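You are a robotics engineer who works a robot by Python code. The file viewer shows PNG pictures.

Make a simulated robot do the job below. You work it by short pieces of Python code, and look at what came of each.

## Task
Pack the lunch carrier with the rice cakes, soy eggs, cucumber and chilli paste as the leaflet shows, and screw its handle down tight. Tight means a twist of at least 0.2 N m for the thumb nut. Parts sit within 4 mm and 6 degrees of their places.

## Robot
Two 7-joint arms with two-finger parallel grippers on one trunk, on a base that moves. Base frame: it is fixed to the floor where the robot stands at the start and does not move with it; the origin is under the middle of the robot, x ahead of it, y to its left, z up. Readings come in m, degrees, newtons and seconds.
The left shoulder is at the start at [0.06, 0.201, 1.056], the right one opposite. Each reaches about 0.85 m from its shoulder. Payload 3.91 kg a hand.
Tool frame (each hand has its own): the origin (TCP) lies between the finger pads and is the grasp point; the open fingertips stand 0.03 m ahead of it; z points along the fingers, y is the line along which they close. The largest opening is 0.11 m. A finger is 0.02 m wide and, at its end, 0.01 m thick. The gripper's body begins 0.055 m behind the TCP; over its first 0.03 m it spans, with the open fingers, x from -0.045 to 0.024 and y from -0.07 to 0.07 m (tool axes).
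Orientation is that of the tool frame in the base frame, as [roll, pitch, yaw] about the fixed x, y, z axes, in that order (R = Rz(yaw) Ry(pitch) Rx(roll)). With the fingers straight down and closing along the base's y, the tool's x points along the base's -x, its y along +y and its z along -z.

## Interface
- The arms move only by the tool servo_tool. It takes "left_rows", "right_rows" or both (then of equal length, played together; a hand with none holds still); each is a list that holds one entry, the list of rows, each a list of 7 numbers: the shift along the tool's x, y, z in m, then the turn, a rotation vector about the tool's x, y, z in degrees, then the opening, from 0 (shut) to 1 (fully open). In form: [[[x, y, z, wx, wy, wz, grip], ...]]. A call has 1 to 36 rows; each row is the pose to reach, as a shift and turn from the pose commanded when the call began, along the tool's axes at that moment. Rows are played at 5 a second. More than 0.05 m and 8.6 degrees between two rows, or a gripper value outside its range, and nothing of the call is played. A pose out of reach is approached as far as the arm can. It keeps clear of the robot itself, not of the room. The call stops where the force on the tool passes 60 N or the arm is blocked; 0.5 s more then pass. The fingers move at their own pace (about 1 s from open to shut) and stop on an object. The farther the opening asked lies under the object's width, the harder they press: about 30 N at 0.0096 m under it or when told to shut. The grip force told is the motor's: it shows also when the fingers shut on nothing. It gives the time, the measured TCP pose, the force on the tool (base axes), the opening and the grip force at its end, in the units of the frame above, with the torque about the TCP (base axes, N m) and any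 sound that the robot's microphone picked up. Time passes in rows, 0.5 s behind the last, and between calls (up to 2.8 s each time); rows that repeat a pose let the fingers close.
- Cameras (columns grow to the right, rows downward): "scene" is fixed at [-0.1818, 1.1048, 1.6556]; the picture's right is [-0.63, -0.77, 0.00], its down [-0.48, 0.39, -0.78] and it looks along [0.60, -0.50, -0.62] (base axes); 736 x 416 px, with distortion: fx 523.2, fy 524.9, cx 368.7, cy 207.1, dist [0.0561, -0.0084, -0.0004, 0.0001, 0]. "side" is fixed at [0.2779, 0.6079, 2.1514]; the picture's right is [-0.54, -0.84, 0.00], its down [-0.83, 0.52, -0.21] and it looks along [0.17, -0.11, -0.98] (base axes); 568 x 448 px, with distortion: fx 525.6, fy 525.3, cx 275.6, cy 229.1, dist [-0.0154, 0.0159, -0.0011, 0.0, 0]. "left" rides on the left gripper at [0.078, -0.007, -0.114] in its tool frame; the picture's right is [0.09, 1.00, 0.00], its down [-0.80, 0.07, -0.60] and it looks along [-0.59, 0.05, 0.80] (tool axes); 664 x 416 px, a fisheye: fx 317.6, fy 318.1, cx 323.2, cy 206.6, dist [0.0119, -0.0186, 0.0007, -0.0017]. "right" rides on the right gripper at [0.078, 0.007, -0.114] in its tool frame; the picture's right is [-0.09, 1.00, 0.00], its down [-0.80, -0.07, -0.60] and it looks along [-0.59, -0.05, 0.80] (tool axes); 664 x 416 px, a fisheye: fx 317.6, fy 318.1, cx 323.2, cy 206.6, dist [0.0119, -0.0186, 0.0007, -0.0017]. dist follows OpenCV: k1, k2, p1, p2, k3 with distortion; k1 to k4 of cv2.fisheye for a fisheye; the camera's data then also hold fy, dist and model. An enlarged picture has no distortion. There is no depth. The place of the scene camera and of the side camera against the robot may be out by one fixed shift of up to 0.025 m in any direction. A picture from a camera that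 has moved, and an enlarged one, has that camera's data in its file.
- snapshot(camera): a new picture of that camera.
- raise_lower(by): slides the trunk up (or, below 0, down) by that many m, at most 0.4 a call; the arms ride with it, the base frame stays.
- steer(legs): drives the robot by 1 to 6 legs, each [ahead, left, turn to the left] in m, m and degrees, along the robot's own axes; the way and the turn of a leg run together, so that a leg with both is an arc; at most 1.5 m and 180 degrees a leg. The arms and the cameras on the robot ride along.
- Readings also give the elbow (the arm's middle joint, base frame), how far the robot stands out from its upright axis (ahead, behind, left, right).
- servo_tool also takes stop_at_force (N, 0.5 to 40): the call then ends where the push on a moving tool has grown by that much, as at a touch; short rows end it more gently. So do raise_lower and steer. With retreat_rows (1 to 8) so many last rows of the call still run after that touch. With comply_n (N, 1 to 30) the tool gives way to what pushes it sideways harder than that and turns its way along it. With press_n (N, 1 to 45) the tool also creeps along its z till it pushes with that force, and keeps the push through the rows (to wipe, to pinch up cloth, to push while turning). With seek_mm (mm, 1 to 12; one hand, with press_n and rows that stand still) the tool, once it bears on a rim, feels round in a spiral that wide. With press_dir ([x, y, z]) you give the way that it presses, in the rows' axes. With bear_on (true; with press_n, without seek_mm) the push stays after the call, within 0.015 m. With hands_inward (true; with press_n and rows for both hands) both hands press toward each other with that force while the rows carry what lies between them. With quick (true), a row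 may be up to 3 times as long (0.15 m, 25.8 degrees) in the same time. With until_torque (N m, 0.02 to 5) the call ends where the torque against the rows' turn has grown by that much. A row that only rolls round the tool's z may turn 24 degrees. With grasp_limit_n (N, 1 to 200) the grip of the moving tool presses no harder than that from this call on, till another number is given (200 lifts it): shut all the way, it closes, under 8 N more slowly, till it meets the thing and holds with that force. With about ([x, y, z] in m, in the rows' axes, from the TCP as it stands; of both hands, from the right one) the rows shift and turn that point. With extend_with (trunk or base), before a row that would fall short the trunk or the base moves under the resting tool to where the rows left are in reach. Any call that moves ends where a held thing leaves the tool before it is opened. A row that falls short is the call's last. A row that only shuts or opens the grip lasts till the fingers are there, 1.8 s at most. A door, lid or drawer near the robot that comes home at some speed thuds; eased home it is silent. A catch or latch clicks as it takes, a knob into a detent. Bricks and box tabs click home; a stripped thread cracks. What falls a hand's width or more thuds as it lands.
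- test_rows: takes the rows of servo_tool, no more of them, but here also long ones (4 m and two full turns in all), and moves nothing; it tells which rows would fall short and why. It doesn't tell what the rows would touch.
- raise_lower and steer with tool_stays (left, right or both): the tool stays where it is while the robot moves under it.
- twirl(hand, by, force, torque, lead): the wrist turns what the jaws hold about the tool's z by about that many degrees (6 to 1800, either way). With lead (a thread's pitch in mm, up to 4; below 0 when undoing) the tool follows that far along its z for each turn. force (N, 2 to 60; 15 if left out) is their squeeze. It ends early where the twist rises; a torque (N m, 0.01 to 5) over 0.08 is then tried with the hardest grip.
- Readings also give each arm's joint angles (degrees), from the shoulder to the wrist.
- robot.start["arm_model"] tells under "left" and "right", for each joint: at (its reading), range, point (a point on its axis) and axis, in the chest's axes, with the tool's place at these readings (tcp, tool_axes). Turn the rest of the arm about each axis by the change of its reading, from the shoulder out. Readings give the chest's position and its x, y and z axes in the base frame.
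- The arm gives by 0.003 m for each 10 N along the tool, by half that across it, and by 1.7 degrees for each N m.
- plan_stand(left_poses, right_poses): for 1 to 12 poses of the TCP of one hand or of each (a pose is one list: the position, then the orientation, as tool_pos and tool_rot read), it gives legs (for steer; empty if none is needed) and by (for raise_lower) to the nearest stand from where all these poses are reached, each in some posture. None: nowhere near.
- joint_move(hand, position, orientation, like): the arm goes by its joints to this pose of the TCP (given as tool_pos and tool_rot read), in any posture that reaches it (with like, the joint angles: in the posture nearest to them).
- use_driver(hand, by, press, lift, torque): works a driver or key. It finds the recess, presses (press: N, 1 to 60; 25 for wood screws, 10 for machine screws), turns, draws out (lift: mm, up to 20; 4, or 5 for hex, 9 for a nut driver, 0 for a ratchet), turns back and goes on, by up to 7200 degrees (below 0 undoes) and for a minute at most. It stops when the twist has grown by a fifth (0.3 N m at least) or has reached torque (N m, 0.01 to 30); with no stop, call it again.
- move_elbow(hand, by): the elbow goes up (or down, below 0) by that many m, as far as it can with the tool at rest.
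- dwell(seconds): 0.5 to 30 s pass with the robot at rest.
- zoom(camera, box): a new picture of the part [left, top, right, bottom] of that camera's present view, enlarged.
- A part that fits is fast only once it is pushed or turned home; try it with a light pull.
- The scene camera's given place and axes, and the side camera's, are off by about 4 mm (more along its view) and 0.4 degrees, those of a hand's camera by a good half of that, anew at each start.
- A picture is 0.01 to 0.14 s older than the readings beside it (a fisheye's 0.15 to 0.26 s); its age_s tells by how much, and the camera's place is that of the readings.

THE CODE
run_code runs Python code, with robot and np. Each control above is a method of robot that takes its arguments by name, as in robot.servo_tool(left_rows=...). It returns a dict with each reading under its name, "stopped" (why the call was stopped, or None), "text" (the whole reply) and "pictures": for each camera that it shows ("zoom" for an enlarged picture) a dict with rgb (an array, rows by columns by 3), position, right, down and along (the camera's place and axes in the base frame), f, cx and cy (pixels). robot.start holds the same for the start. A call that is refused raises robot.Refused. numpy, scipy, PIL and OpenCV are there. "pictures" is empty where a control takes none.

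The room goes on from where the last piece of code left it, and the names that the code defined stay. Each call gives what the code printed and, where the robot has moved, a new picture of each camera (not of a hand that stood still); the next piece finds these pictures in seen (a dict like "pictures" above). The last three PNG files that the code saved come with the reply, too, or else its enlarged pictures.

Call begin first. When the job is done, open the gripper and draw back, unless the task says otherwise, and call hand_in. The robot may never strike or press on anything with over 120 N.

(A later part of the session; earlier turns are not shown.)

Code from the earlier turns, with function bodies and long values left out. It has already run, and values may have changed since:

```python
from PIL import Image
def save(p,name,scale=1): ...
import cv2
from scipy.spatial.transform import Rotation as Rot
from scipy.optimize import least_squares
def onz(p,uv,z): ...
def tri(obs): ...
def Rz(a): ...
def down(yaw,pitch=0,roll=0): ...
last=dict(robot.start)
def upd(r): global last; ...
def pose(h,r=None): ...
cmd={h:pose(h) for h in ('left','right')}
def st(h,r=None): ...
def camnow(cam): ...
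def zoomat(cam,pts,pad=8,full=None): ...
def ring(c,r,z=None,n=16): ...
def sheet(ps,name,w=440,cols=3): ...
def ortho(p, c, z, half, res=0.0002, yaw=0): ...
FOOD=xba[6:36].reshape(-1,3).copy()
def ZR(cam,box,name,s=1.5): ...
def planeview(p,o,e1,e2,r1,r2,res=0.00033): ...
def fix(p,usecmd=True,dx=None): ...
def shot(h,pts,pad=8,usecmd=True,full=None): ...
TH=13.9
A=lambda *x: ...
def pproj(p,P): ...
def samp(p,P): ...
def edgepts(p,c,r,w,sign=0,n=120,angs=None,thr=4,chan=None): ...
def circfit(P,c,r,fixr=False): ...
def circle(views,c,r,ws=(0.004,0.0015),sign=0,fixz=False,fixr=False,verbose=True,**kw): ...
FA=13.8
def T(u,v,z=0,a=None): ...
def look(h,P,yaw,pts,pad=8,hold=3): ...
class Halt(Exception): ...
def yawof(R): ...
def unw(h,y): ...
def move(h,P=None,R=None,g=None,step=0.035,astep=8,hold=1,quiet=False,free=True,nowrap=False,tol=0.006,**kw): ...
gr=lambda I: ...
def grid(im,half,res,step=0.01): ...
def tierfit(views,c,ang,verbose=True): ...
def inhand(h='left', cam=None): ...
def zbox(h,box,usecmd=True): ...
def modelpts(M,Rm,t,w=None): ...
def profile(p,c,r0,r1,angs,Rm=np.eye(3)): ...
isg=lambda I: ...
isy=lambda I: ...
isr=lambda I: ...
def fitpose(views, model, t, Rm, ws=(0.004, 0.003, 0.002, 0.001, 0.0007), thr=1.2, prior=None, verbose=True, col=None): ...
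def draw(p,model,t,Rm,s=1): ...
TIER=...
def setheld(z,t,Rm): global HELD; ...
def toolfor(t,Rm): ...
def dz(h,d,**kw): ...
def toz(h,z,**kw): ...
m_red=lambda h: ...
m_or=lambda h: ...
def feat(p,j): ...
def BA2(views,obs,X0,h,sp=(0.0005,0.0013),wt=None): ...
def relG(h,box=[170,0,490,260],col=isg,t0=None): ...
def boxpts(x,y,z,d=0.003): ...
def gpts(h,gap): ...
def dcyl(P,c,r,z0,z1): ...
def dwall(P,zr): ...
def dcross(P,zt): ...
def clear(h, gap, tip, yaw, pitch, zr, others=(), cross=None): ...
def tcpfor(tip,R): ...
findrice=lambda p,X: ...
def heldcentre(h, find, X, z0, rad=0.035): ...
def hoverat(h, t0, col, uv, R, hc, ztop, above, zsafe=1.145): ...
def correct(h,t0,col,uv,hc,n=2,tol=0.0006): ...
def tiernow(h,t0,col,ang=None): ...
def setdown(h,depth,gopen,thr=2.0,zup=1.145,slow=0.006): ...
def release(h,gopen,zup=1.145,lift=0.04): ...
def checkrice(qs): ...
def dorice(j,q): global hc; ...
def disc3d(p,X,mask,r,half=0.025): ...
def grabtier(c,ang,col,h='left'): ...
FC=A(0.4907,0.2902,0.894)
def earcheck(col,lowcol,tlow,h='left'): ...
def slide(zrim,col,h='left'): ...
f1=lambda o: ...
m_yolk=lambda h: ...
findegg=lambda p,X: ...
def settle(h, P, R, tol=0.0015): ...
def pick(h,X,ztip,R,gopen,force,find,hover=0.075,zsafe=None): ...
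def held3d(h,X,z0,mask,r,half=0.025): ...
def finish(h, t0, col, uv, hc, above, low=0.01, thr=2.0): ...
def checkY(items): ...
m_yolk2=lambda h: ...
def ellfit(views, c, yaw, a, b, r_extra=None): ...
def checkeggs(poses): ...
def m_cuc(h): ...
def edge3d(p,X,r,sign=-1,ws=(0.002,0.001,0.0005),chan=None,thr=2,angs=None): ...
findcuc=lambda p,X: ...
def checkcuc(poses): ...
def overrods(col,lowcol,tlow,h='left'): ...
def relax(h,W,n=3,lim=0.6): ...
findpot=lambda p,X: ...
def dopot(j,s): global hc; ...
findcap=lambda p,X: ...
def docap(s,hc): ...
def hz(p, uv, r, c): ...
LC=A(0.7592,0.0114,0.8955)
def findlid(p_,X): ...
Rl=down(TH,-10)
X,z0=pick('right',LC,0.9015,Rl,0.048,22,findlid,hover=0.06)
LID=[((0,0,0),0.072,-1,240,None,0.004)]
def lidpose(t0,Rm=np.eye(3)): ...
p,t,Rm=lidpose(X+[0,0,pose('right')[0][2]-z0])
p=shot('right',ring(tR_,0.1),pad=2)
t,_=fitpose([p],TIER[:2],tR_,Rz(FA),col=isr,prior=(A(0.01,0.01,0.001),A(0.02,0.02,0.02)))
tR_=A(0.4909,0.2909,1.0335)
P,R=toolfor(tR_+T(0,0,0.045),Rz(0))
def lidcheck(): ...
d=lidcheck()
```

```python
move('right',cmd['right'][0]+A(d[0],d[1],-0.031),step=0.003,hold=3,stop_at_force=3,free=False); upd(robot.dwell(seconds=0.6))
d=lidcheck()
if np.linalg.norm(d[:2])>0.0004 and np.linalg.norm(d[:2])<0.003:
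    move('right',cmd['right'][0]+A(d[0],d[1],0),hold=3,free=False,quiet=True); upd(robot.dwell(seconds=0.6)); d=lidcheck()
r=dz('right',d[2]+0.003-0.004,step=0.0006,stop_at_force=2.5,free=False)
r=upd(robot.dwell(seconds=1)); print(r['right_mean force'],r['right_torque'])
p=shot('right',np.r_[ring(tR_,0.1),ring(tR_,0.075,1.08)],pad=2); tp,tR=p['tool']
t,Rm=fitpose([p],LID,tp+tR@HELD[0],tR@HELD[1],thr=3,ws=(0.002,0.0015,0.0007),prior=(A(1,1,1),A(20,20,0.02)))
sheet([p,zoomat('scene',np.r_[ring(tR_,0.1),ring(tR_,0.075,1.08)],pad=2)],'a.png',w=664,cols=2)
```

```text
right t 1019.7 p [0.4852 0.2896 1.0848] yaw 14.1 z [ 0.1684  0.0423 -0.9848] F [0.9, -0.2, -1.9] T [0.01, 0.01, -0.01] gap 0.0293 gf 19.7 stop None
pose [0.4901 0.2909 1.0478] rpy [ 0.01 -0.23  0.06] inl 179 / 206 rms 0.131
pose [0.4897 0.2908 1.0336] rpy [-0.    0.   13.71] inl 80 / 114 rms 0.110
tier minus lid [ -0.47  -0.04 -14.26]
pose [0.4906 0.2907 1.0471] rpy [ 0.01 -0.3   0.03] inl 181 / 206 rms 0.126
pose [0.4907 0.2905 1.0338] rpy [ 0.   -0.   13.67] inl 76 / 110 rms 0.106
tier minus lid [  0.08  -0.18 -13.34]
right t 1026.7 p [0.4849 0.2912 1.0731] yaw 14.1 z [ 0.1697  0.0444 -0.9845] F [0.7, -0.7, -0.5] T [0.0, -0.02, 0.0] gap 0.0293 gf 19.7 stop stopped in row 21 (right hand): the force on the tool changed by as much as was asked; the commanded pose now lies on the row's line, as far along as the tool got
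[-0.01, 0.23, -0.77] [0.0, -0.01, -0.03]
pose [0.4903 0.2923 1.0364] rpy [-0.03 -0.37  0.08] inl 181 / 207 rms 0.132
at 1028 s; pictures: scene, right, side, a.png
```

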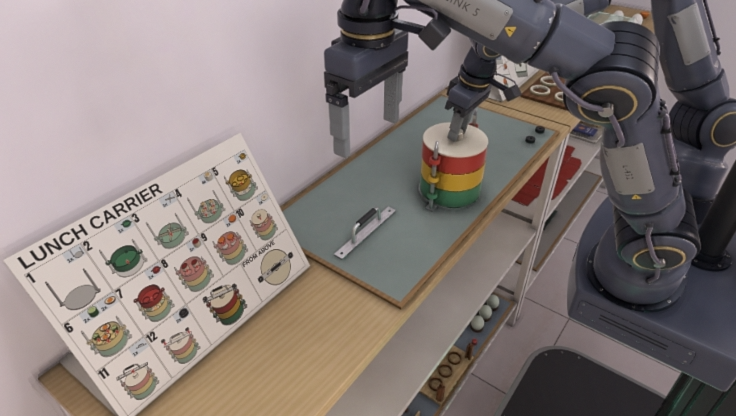

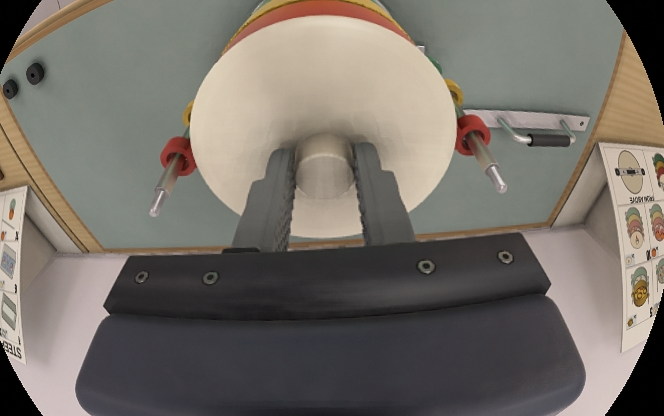

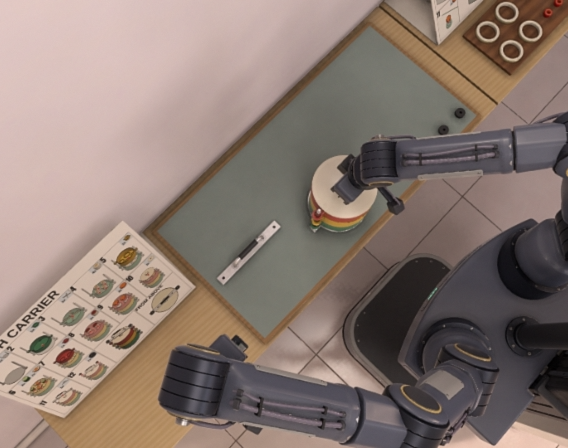

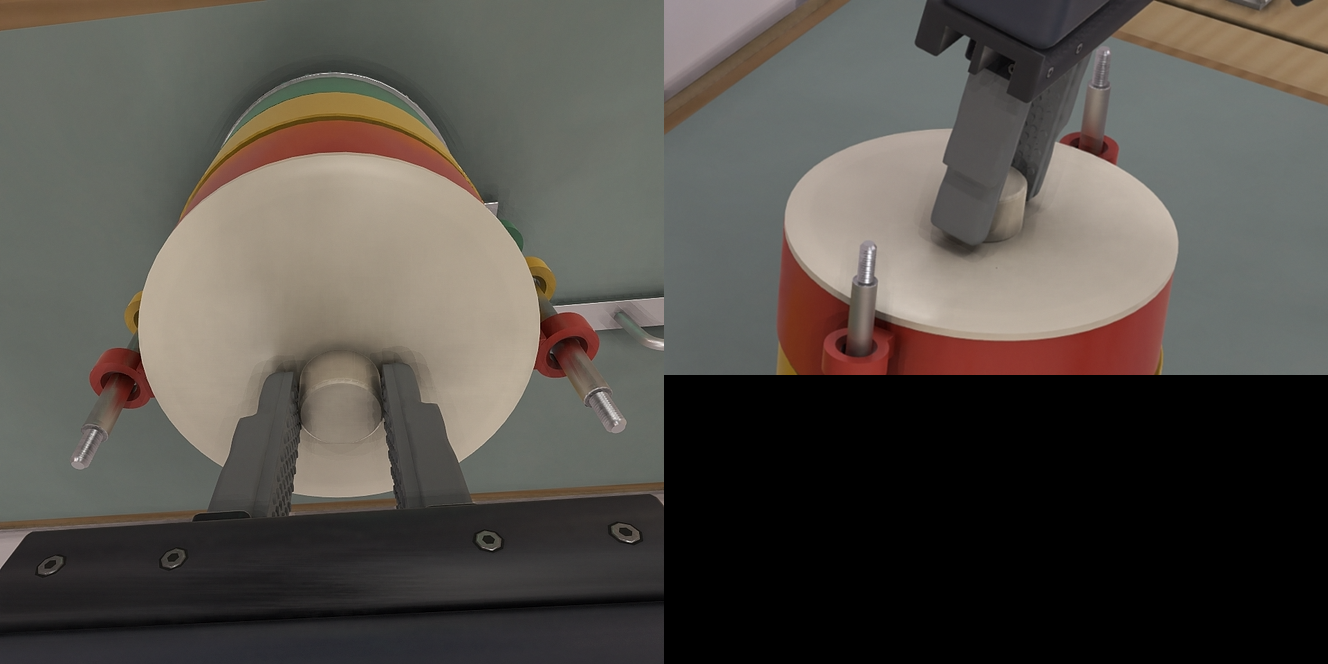

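```python
r=upd(robot.dwell(seconds=0.6)); st('right'); st('left')
release('right',0.044,zup=1.16,lift=0.03)
TV=[]
rodL=FC+T(0,0.087,1.0715-FC[2],FA); rodR=FC+T(0,-0.087,1.0715-FC[2],FA)
for yaw,P in [(TH,tR_+T(0.0,0,0.14)),(TH+180-20,tR_+T(0.0,0,0.14))]:
    move('right',P,yaw,g=0.3,quiet=True)
    p=look('right',P,yaw,ring(tR_,0.1),pad=2); f=camnow('right')
    TV.append([p,shot('right',[rodL],pad=28,full=f),shot('right',[rodR],pad=28,full=f)]); print(last['right_joint angles'])
    fitpose([p],LID,tR_+[0,0,0.003],np.eye(3),thr=3,ws=(0.002,0.0015,0.0007),prior=(A(1,1,1),A(20,20,0.02)))
sheet(sum(TV,[]),'a.png',w=440,cols=3)
```

```text
right t 1028.3 p [0.4849 0.2912 1.0731] yaw 14.1 z [ 0.168   0.044  -0.9848] F [-0.2, 0.1, -0.4] T [0.0, -0.01, -0.02] gap 0.0293 gf 19.7 stop None
left t 1028.3 p [0.301  0.7011 1.3175] yaw 13.7 z [-0.0025  0.003  -1.    ] F [-0.3, 1.3, 0.1] T [0.02, 0.02, -0.02] gap 0.0986 gf 0.1 stop None
right t 1029.9 p [0.4844 0.2894 1.0744] yaw 14.1 z [ 0.1684  0.0423 -0.9848] F [-0.8, -0.2, -0.8] T [-0.03, 0.0, 0.01] gap 0.044 gf 0.0 stop None
[-39.3, 44.9, -4.0, 57.5, -13.1, 89.7, 37.8]
pose [0.4907 0.2907 1.0369] rpy [-0.01 -0.07  0.  ] inl 211 / 218 rms 0.088
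[-25.3, 47.0, 26.2, 57.5, -32.7, 94.3, -111.3]
pose [0.4912 0.2917 1.0368] rpy [ 0.15 -0.07 -0.  ] inl 200 / 207 rms 0.084
at 1042 s; pictures: scene, right, side, a.png
```

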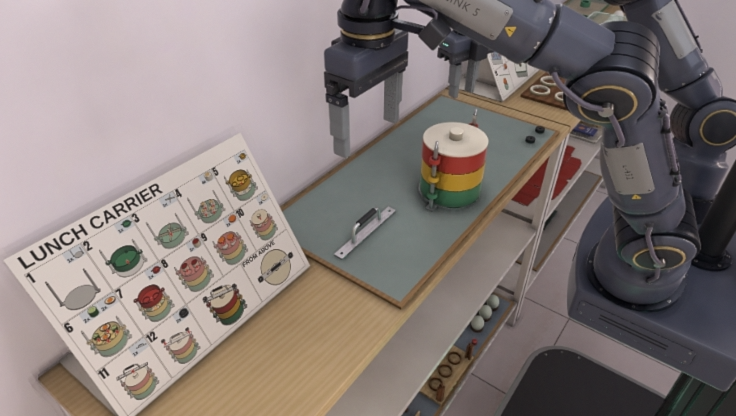

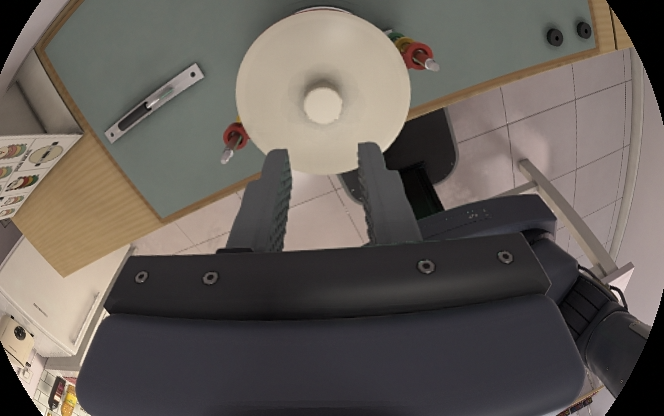

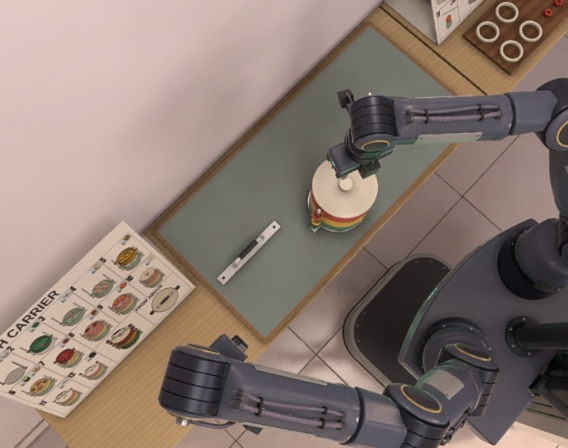

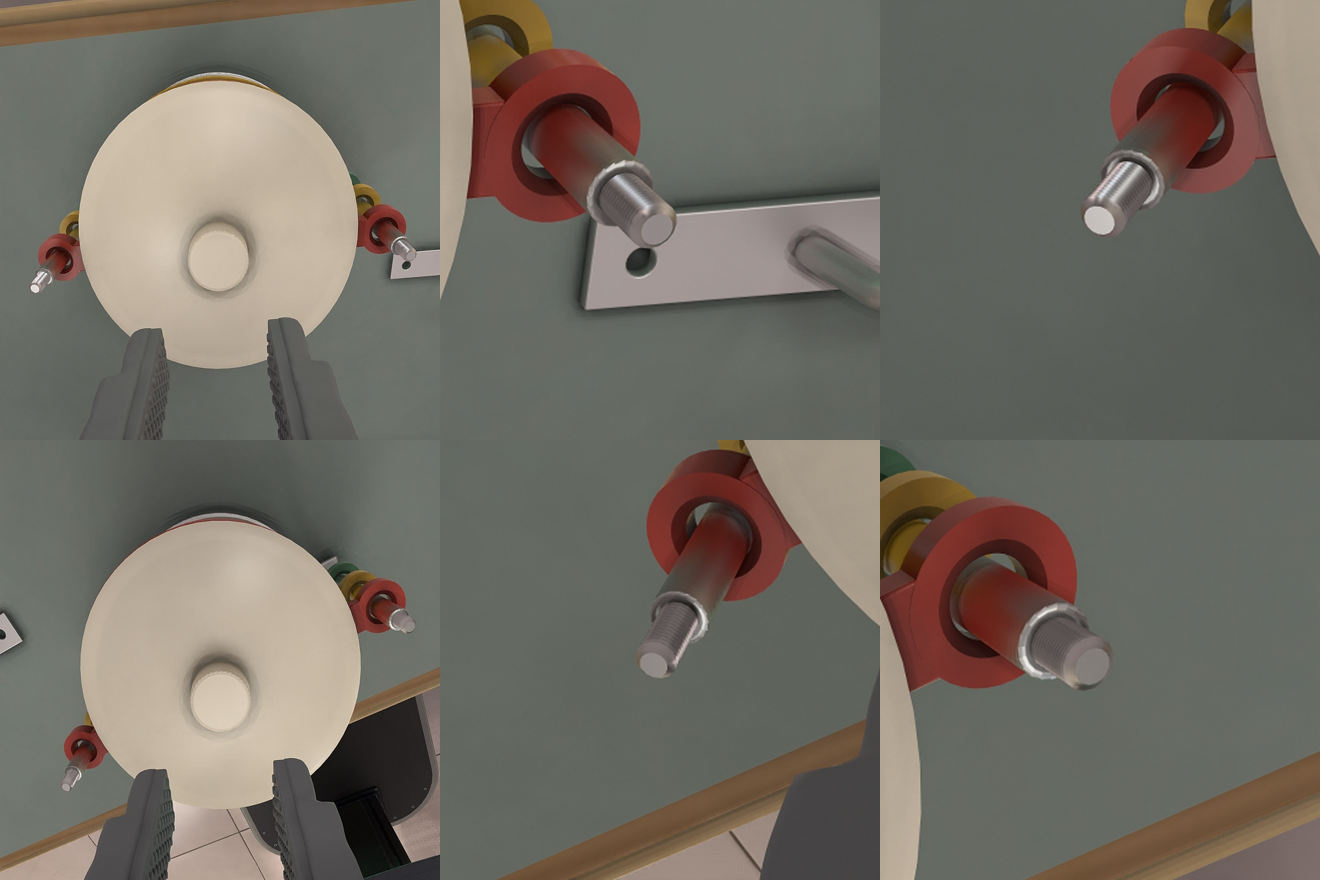

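```python
k=664/440
rodL,e1=tri([(TV[0][1],A(656-440,230)*k),(TV[1][1],A(654-440,665-440)*k)]); rodR,e2=tri([(TV[0][2],A(1099-880,220)*k),(TV[1][2],A(1092-880,665-440)*k)])
d=rodL-rodR; print(rodL,rodR,e1,e2,np.linalg.norm(d),np.degrees(np.arctan2(d[1],d[0]))-90,(rodL+rodR)/2)
print('shoulder',tri([(TV[0][1],A(620-440,193)*k),(TV[1][1],A(680-440,617-440)*k)]),tri([(TV[0][2],A(1133-880,179)*k),(TV[1][2],A(1053-880,641-440)*k)]))
print('knob',tri([(TV[0][0],A(219,262)*k),(TV[1][0],A(220,702-440)*k)]))
for P in (rodL,rodR): print([circle([v[1 if P is rodL else 2]],P,0.0018,ws=(0.0005,0.0003),fixz=True,verbose=False,thr=1)[1] for v in TV])
move('right',[0.50,-0.05,1.18],TH,g=0.4,quiet=True)
HC=(FOOD[8]+FOOD[9])/2; HV=[]
move('left',[0.42,0.58,1.20],TH,g=0.5,quiet=True)
for R,P in [(down(TH),HC+T(-0.01,0,0.2)),(down(TH,-20),HC+T(-0.11,0,0.10)),(down(TH-80),HC+T(0.0,0.0,0.2))]:
    HV.append(look('left',P,R,np.array([HC+T(a,b,c) for a in(-.02,.02) for b in (-.1,.1) for c in (0,.04)]),pad=4)); print(last['left_joint angles'])
sheet(HV,'a.png',w=664,cols=2)
```

```text
[0.4697 0.3758 1.0725] [0.5116 0.2064 1.0714] [0.0003 0.0003] [0.0005 0.0005] 0.17446529485014045 13.892719969050361 [0.4906 0.2911 1.0719]
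shoulder (array([0.4696, 0.376 , 1.0569]), array([0.0003, 0.0003])) (array([0.5115, 0.2065, 1.0559]), array([0.0004, 0.0004]))
knob (array([0.4911, 0.2916, 1.0554]), array([0.0003, 0.0003]))
[0.0020605737812073176, 0.0020007939396395652]
[0.0019875055503372346, 0.0020009363478397492]
[8.2, 34.6, 9.9, 68.1, -26.3, 78.9, 5.4]
[13.6, 17.7, 3.4, 116.1, -38.0, 26.9, 17.2]
[16.7, 37.4, 25.6, 66.7, -35.8, 82.2, -69.6]
at 1059 s; pictures: scene, right, left, side, a.png
```

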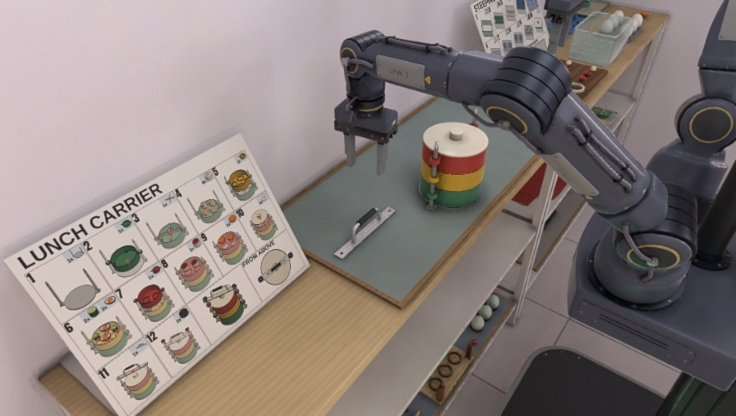

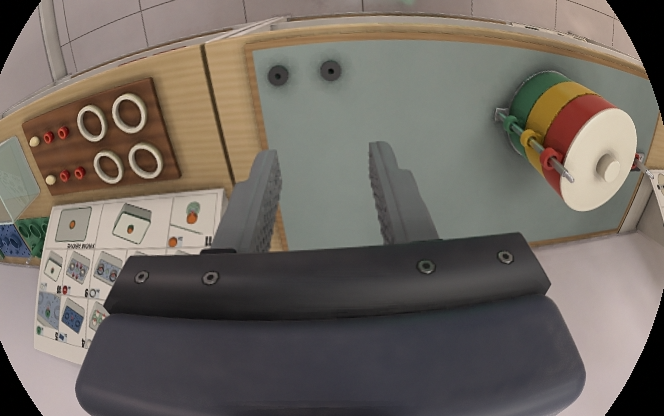

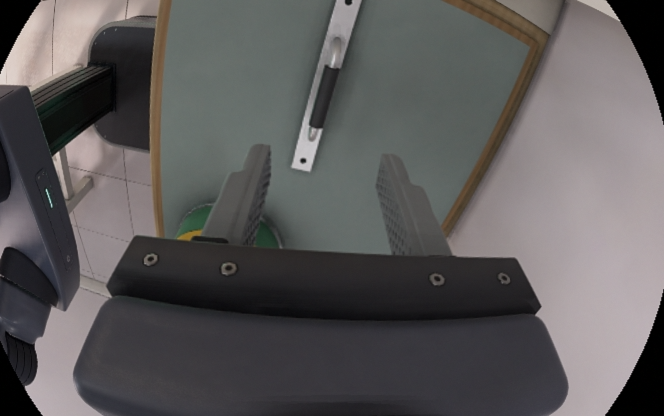

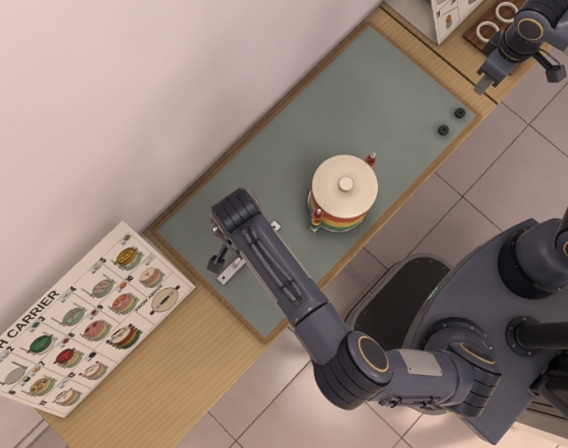

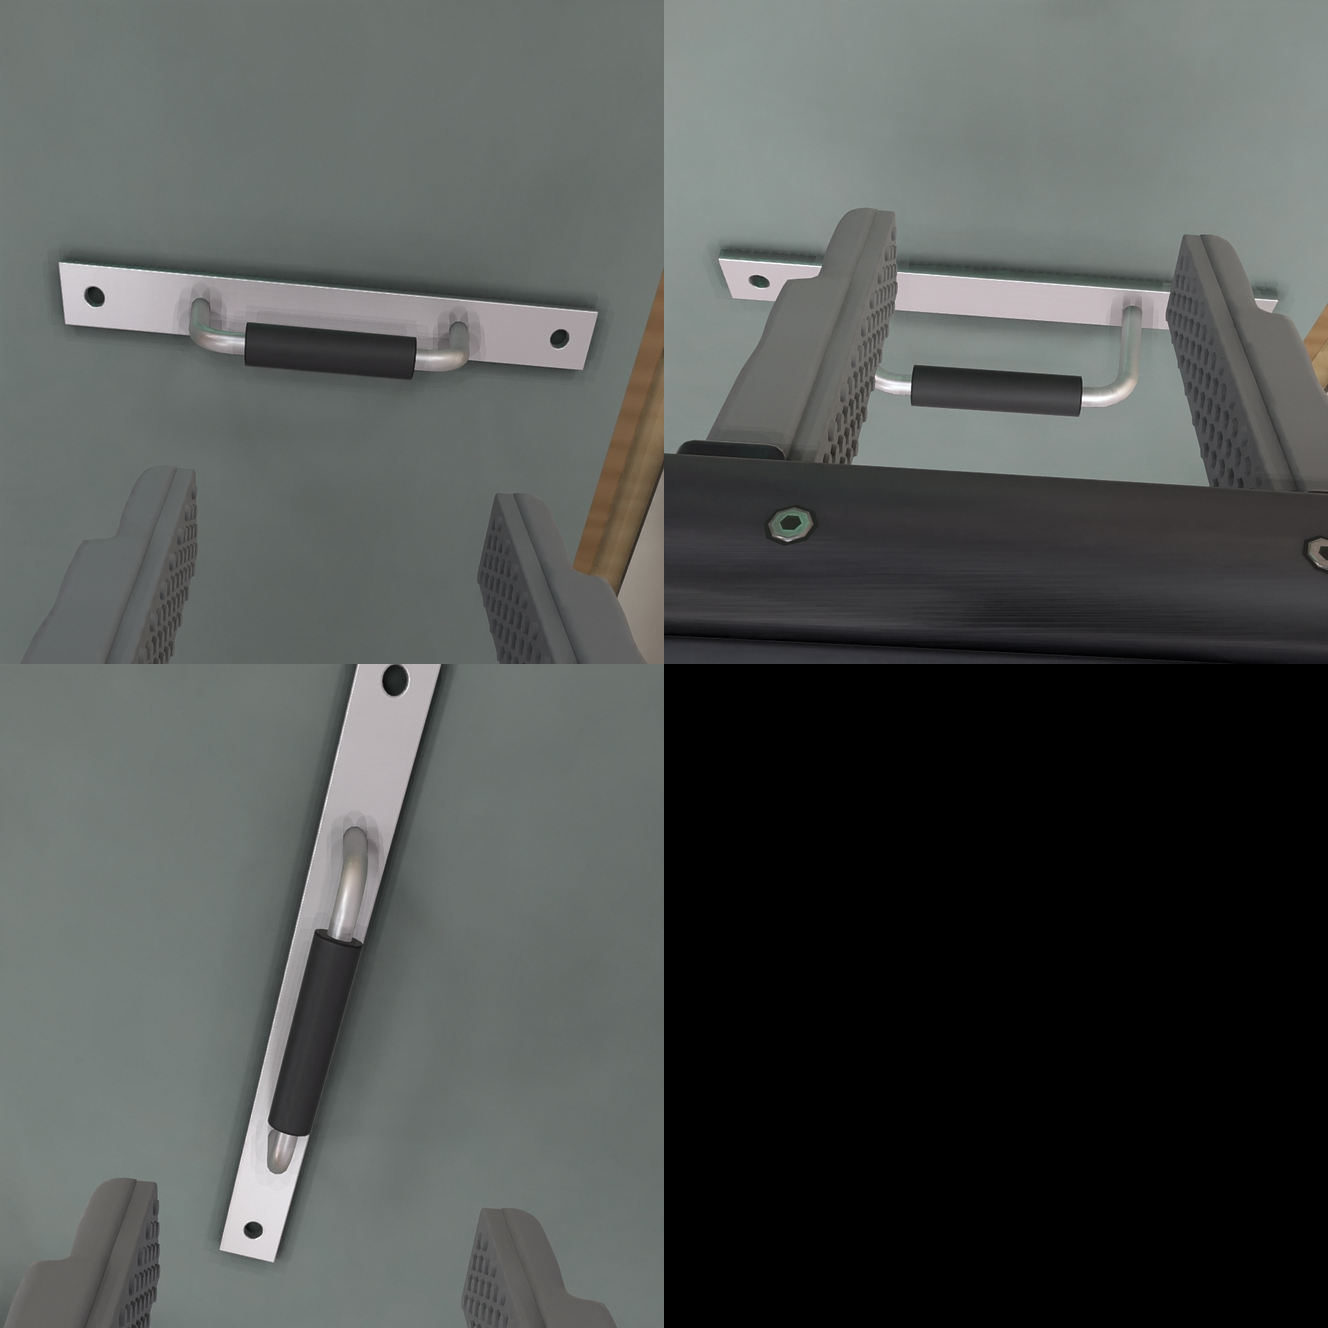

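```python
hR,hr=circle(HV,FOOD[8],0.0035,ws=(0.002,0.0008,0.0004),sign=1); hL,hl=circle([HV[0],HV[2]],FOOD[9],0.0035,ws=(0.002,0.0008,0.0004),sign=1)
d=hL-hR; HA=np.degrees(np.arctan2(d[1],d[0]))-90; HC=(hL+hR)/2; print(HC,np.linalg.norm(d),HA)
g1,e=tri([(HV[0],(246,344)),(HV[1],(913-664,386))]); g2,e2=tri([(HV[0],(415,358)),(HV[1],(1081-664,396))]); print(g1,g2,np.linalg.norm(g1-g2),Rz(-HA)@((g1+g2)/2-HC))
print('grip dia',np.linalg.norm(onz(HV[2],(314,935-664),g1[2])-onz(HV[2],(363,944-664),g1[2])))
Image.fromarray(grid(ortho(HV[0],HC,HC[2],(0.025,0.105),0.00016,HA)[0],(0.025,0.105),0.00016,0.005)).save('a.png')
```

```text
circle [0.5234 0.4554 0.8936] r 0.0036 inl 297 / 297
   per view [(-0.73, -0.01, -0.08), (0.17, -0.35, -0.01), (-0.0, 0.3, 0.07)]
circle [0.4813 0.6257 0.8877] r 0.0036 inl 240 / 240
   per view [(-0.34, 0.13, 0.01), (0.33, -0.14, 0.0)]
[0.5023 0.5405 0.8906] 0.17550550777642937 13.862208657423992
[0.5068 0.5122 0.9351] [0.4931 0.5664 0.9349] 0.055915860364437804 [-0.0026 -0.0006  0.0444]
grip dia 0.013679118301913621
at 1059 s; pictures: a.png
```

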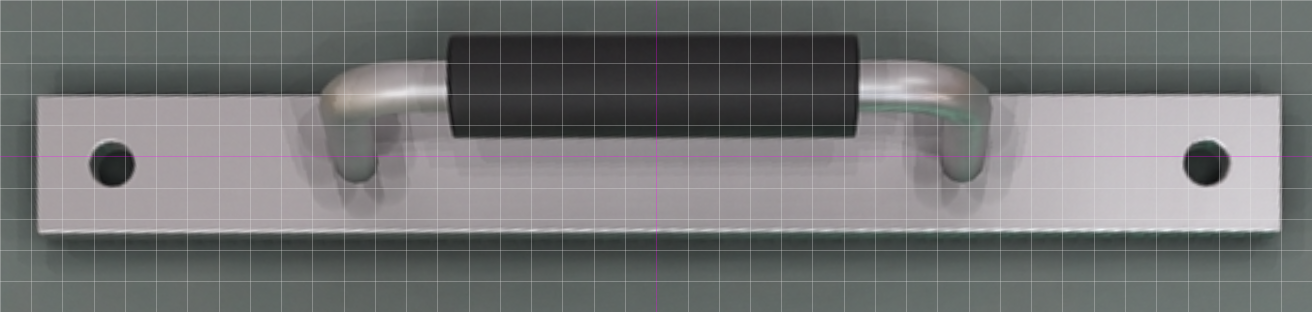

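```python
def fitpts(views,L,N,t,Rm,ws=(0.002,0.001,0.0005),thr=4,prior=None,verbose=True):
    # flat model: points L with outward normals N (bright inside), in the object's plane z=0
    t=np.array(t,float); t0=t.copy(); R00=Rm.copy()
    for w in ws:
        E=[]; s=np.linspace(-w,w,41)
        for p in views:
            P=(L[:,None]+s[None,:,None]*N[:,None])@Rm.T+t; gg=np.nan_to_num(-np.gradient(samp(p,P).mean(-1),axis=1)); k=gg[:,1:-1].argmax(1)+1; i=np.arange(len(L))
            ok=gg[i,k]*(0.0005/(s[1]-s[0]))>thr; E.append((p,P[i,k][ok],L[ok],N[ok]))
        def f(x):
            Rn=Rot.from_rotvec(x[3:]).as_matrix()@Rm; tn=t+x[:3]; out=[]
            for p,P,l,n in E:
                o=Rn.T@(p['position']-tn); Qq=(P-tn)@Rn; Qq=o+(Qq-o)*(-o[2]/(Qq[:,2]-o[2]))[:,None]; out.append(((Qq-l)*n).sum(1)*1000)
            return np.concatenate(out)
        def fp(x):
            if not prior: return f(x)
            Rn=Rot.from_rotvec(x[3:]).as_matrix()@Rm
            return np.concatenate([f(x),np.repeat((t+x[:3]-t0)/prior[0]*0.03,25),np.repeat(Rot.from_matrix(Rn@R00.T).as_rotvec(degrees=True)/prior[1]*0.03,25)])
        xs=[1e-3]*3+[1e-2]*3; r=least_squares(fp,np.zeros(6),loss='soft_l1',f_scale=0.2,x_scale=xs); r=least_squares(fp,r.x,loss='cauchy',f_scale=0.12,x_scale=xs); rr=f(r.x)
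        t=t+r.x[:3]; Rm=Rot.from_rotvec(r.x[3:]).as_matrix()@Rm
    if verbose: print('bar',t,'rpy',Rot.from_matrix(Rm).as_euler('xyz',degrees=True).round(2),'inl',(np.abs(rr)<0.2).sum(),'/',len(rr))
    return t,Rm
BL=[];BN=[]
for s in (1,-1):
    for v in np.arange(-0.097,0.0971,0.002): BL.append([s*0.0109,v,0]); BN.append([s,0,0])
    for u in np.arange(-0.009,0.0091,0.001): BL.append([u,s*0.0989,0]); BN.append([0,s,0])
    for a in np.radians(np.arange(0,360,10)): BL.append([0.0035*np.cos(a),s*0.087+0.0035*np.sin(a),0]); BN.append([-np.cos(a),-np.sin(a),0])
BL=np.array(BL);BN=np.array(BN,float)
ts=[fitpts([p],BL,BN,[HC[0],HC[1],0.8925],Rz(HA),prior=(A(1,1,0.003),A(1,1,5)))[0] for p in HV]
HC=np.mean(ts,0); HC[2]=0.8925
def findbar(p_,X):
    p=shot('left',np.array([X+T(a,b,c) for a in(-.02,.02) for b in (-.1,.1) for c in (0,.04)]),pad=4)
    return fitpts([p],BL,BN,X,Rz(HA),ws=(0.003,0.0015,0.0006),prior=(A(1,1,0.0005),A(0.05,0.05,5)))[0]
X,z0=pick('left',HC,0.9165,down(HA-90),0.034,30,findbar,hover=0.08)
zb=zbox('left',[230,0,420,250]); save(zb,'a.png')
```

```text
bar [0.5009 0.5396 0.8925] rpy [ 0.23 -0.49 13.99] inl 218 / 262
bar [0.5023 0.5388 0.8942] rpy [ 0.78 -0.65 14.68] inl 123 / 202
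bar [0.5022 0.5407 0.8951] rpy [ 0.38 -0.15 13.97] inl 222 / 256
bar [0.5017 0.5411 0.8939] rpy [ 0.   -0.   13.96] inl 228 / 249
found [0.5017 0.5411 0.8939] shift mm [-0.1  1.4  1.4]
  arm error mm [ 0.4  1.3 -2.7]
left t 1070.9 p [0.501  0.5417 0.9477] yaw -76.3 z [-0.0038  0.0009 -1.    ] F [0.0, -0.2, -0.4] T [0.04, -0.01, 0.02] gap 0.0128 gf 29.5 stop None
left t 1073.1 p [0.5013 0.5408 0.9783] yaw -76.4 z [-0.0042  0.0026 -1.    ] F [-0.3, -0.3, -1.3] T [-0.04, 0.01, 0.02] gap 0.0128 gf 29.9 stop None
at 1074 s; pictures: scene, left, side, a.png
```

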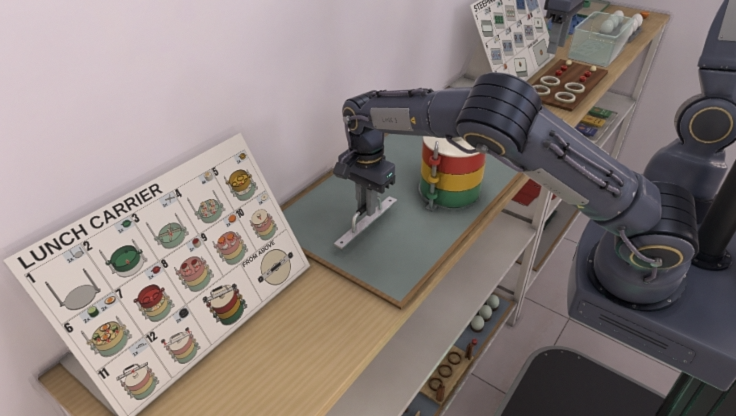

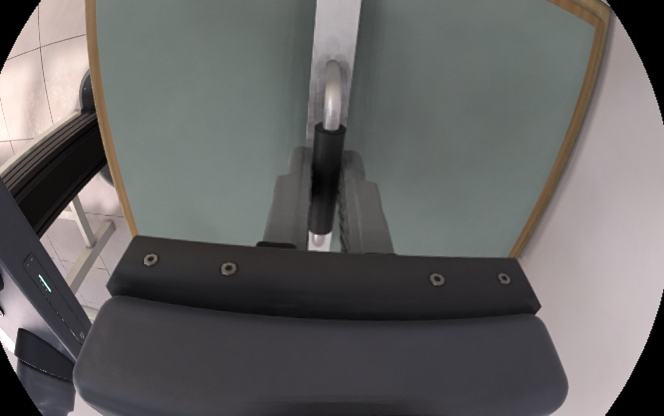

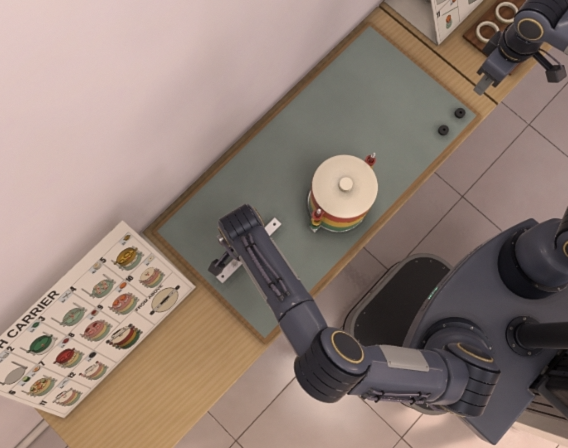

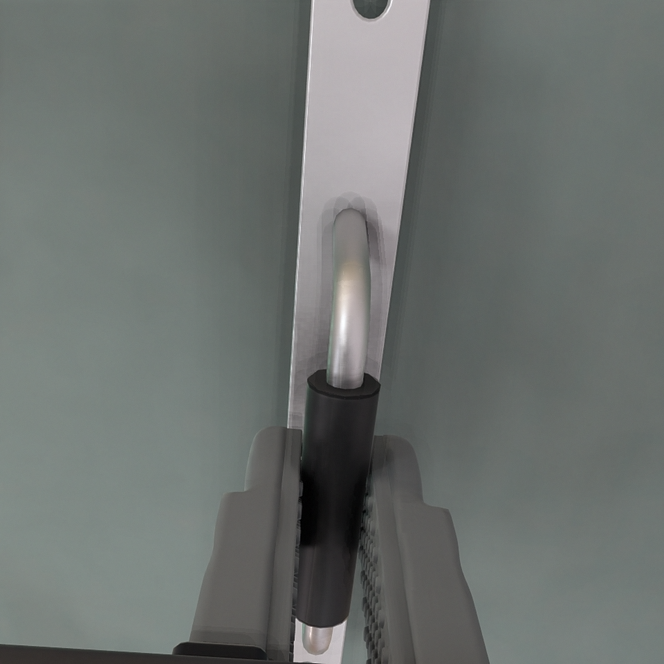

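```python
def barheld(t0,R0_):
    za=zbox('left',[285,0,395,12]); zb=zbox('left',[230,0,420,250])
    m=BL[:,1]>0.005
    t,Rm=fitpts([za,zb],BL[m],BN[m],t0,R0_,ws=(0.002,0.001,0.0005),prior=(A(1,1,0.002),A(1.,1.,5)))
    setheld(za,t,Rm); print('  in tool',HELD[0]); return za,zb,t,Rm
za,zb,t,Rm=barheld(A(X[0],X[1],0.8925+pose('left')[0][2]-z0),Rz(HA))
im=za['rgb'].copy()
for u,v in pproj(za,BL[BL[:,1]>0]@Rm.T+t): cv2.circle(im,(int(round(u)),int(round(v))),1,(255,0,255),-1)
Image.fromarray(im).save('b.png')
RM=(rodL+rodR)/2; RA=13.87
toz('left',1.17,step=0.015,quiet=True)
P,R=toolfor(A(RM[0],RM[1],1.115),Rz(RA)); move('left',P,R,step=0.02,hold=3)
print(last['left_joint angles'],last['left_elbow'])
```

```text
bar [0.501  0.5393 0.9247] rpy [-0.1  -0.06 13.95] inl 173 / 191
  in tool [-0.0006 -0.0003  0.0533]
left t 1080.2 p [0.4931 0.2907 1.1665] yaw -76.3 z [-0.0042  0.0026 -1.    ] F [0.4, -0.2, -0.3] T [-0.03, 0.0, 0.0] gap 0.0128 gf 29.6 stop None
[-9.5, 37.3, 32.3, 70.8, -34.6, 90.8, -47.8] [0.2167, 0.4394, 1.3708]
at 1080 s; pictures: scene, left, side, b.png
```

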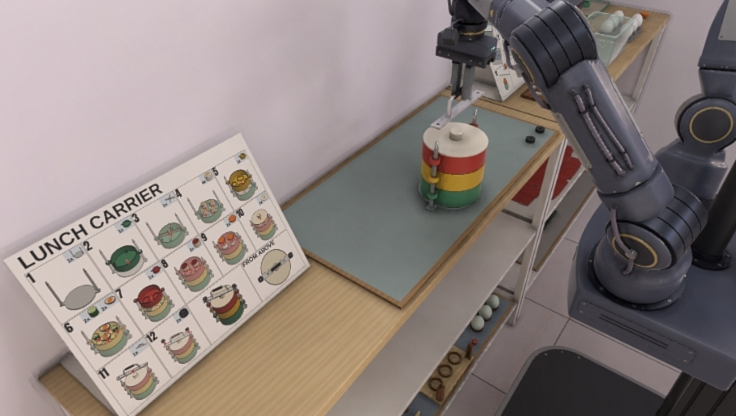

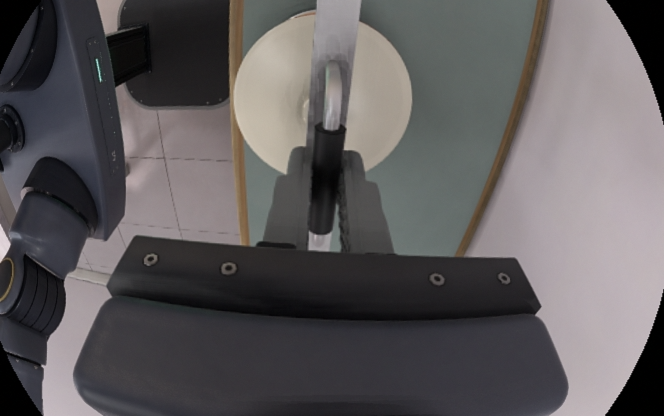

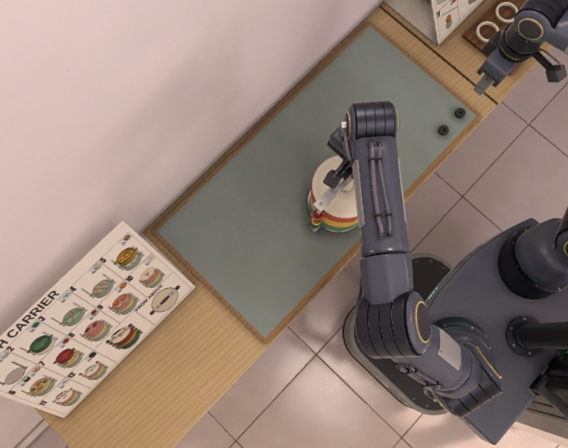

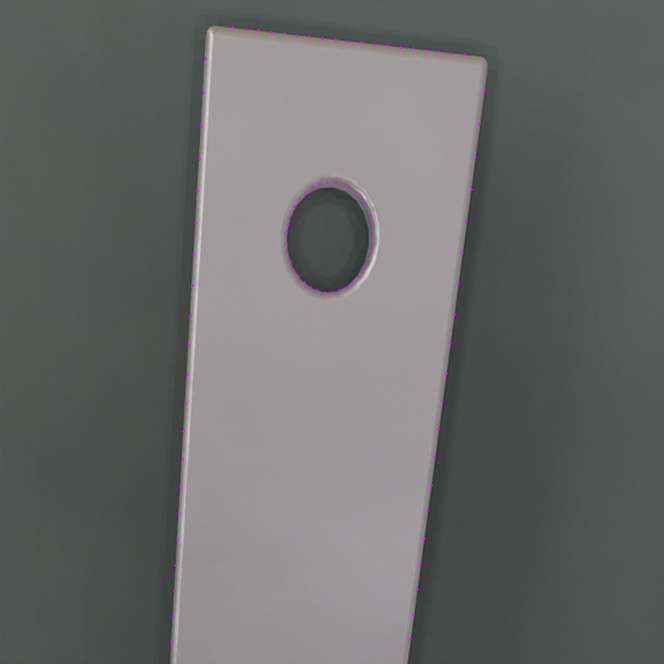

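```python
Po=RM+T(0.04,-0.205); move('right',[Po[0],Po[1],1.15],TH,g=1.0,step=0.02,hold=2); print(last['right_elbow'])
P,R=toolfor(A(RM[0],RM[1],1.080),Rz(RA)); r=move('left',P,R,step=0.003,hold=3,stop_at_force=2.5); upd(robot.dwell(seconds=0.8))
def barlook():
    tp,tR=pose('left'); za,zb,t,Rm=barheld(tp+tR@HELD[0],tR@HELD[1])
    zh=zbox('left',[315,0,372,6]); hl=t+Rm@A(0,0.087,0)
    zr=shot('right',[rodR+[0,0,0.005]],pad=28); zr2=shot('right',[rodR+[0,0,0.005],rodR+T(0,0.06,0.005)],pad=25)
    m=BL[:,1]<-0.035
    t2,R2=fitpts([zr,zr2],BL[m],BN[m],t,Rm,ws=(0.003,0.001,0.0005),prior=(A(1,1,0.0005),A(0.1,0.1,5))); hr_=t2+R2@A(0,-0.087,0)
    ims=[grid(ortho(zh,hl,1.072,0.012,0.00004,TH)[0],0.012,0.00004,0.001),grid(ortho(zr,hr_,1.072,0.012,0.00004,TH)[0],0.012,0.00004,0.001),zr]
    sheet(ims,'a.png',w=600,cols=3); return zh,zr,hl,hr_
zh,zr,hl,hr_=barlook(); print(hl-rodL,hr_-rodR)
```

```text
right t 1082.6 p [0.578  0.0995 1.1474] yaw 13.9 z [-0.0076  0.0017 -1.    ] F [0.0, -0.5, 0.4] T [-0.03, 0.0, 0.02] gap 0.1101 gf 0.1 stop None
[0.3147, -0.0617, 1.3921]
left t 1085.7 p [0.4906 0.2921 1.1319] yaw -76.3 z [-0.0042  0.0026 -1.    ] F [0.3, 0.0, -0.2] T [-0.04, 0.01, 0.0] gap 0.0128 gf 29.9 stop None
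bar [0.4902 0.2917 1.0788] rpy [-0.04  0.07 13.86] inl 171 / 185
  in tool [-0.0006 -0.0003  0.0535]
bar [0.4908 0.2919 1.0767] rpy [ 0.01  0.1  13.8 ] inl 177 / 211
[-0.0003  0.0004  0.0062] [0.     0.001  0.0053]
at 1087 s; pictures: scene, right, left, side, a.png
```

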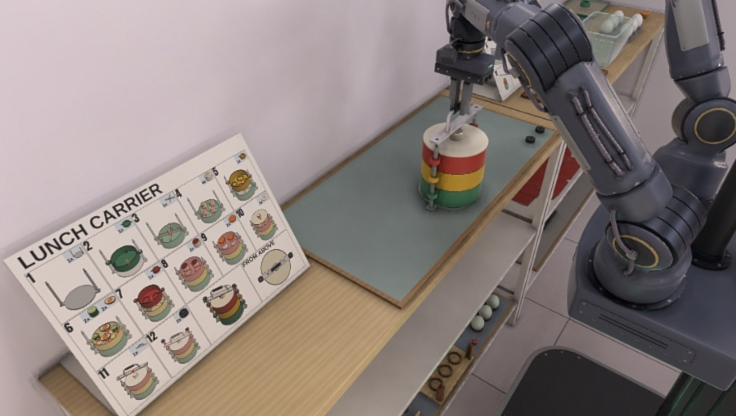

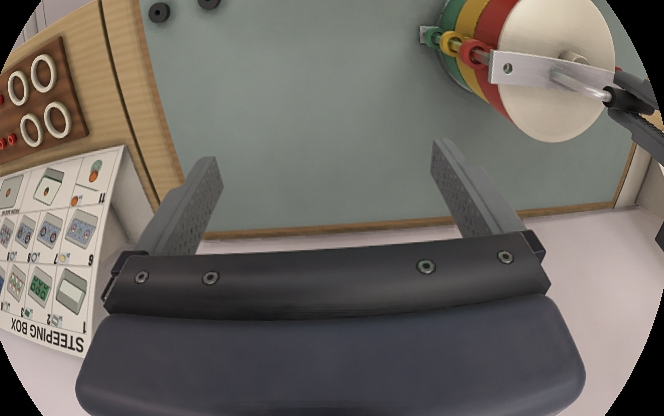

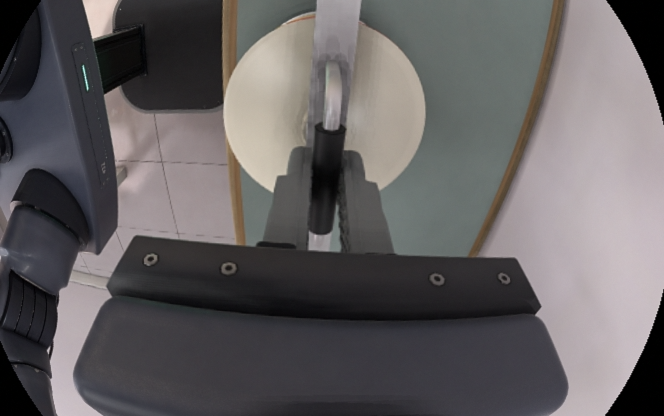

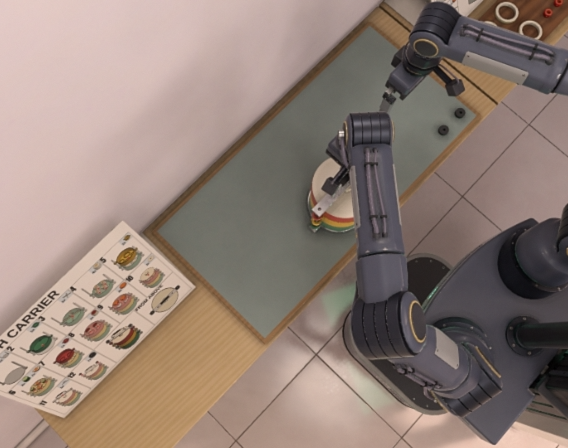

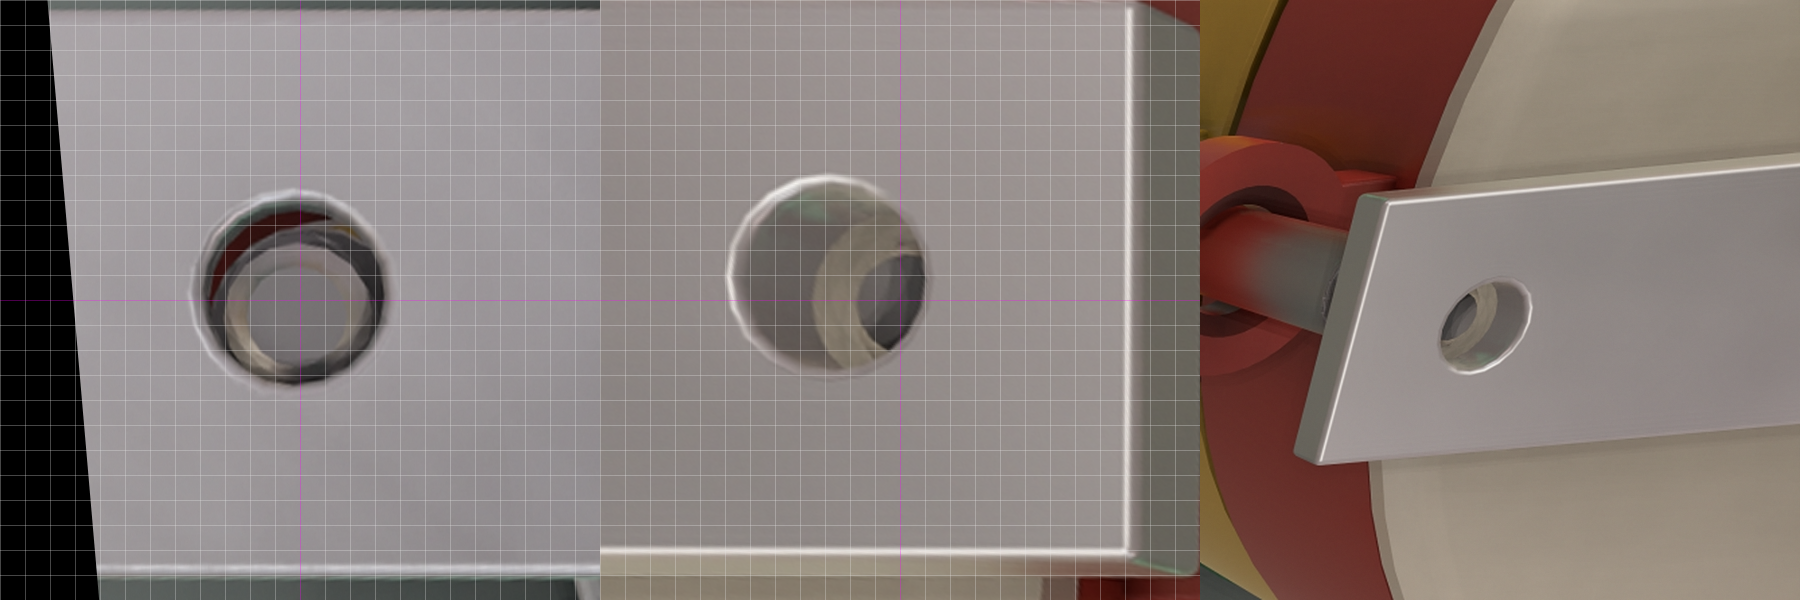

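```python
move('left',cmd['left'][0]+T(-0.0003,0),hold=2,free=False,quiet=True)
zstart=pose('left')[0][2]
r=dz('left',-0.010,step=0.0005,stop_at_force=3,free=False)
r2=upd(robot.dwell(seconds=1.2)); print(r2['left_mean force'],r2['left_torque'],'down',zstart-pose('left')[0][2])
sheet([zbox('left',[315,0,372,6]),shot('right',[rodR],pad=28)],'a.png',w=600,cols=2)
```

```text
left t 1091.6 p [0.4904 0.2921 1.122 ] yaw -76.3 z [-0.0042  0.0026 -1.    ] F [-0.5, 0.5, -0.5] T [0.02, -0.01, 0.01] gap 0.0128 gf 29.9 stop None
[-0.21, 0.02, -0.73] [0.03, 0.01, 0.0] down 0.009999999999999787
at 1093 s; pictures: scene, left, side, a.png
```

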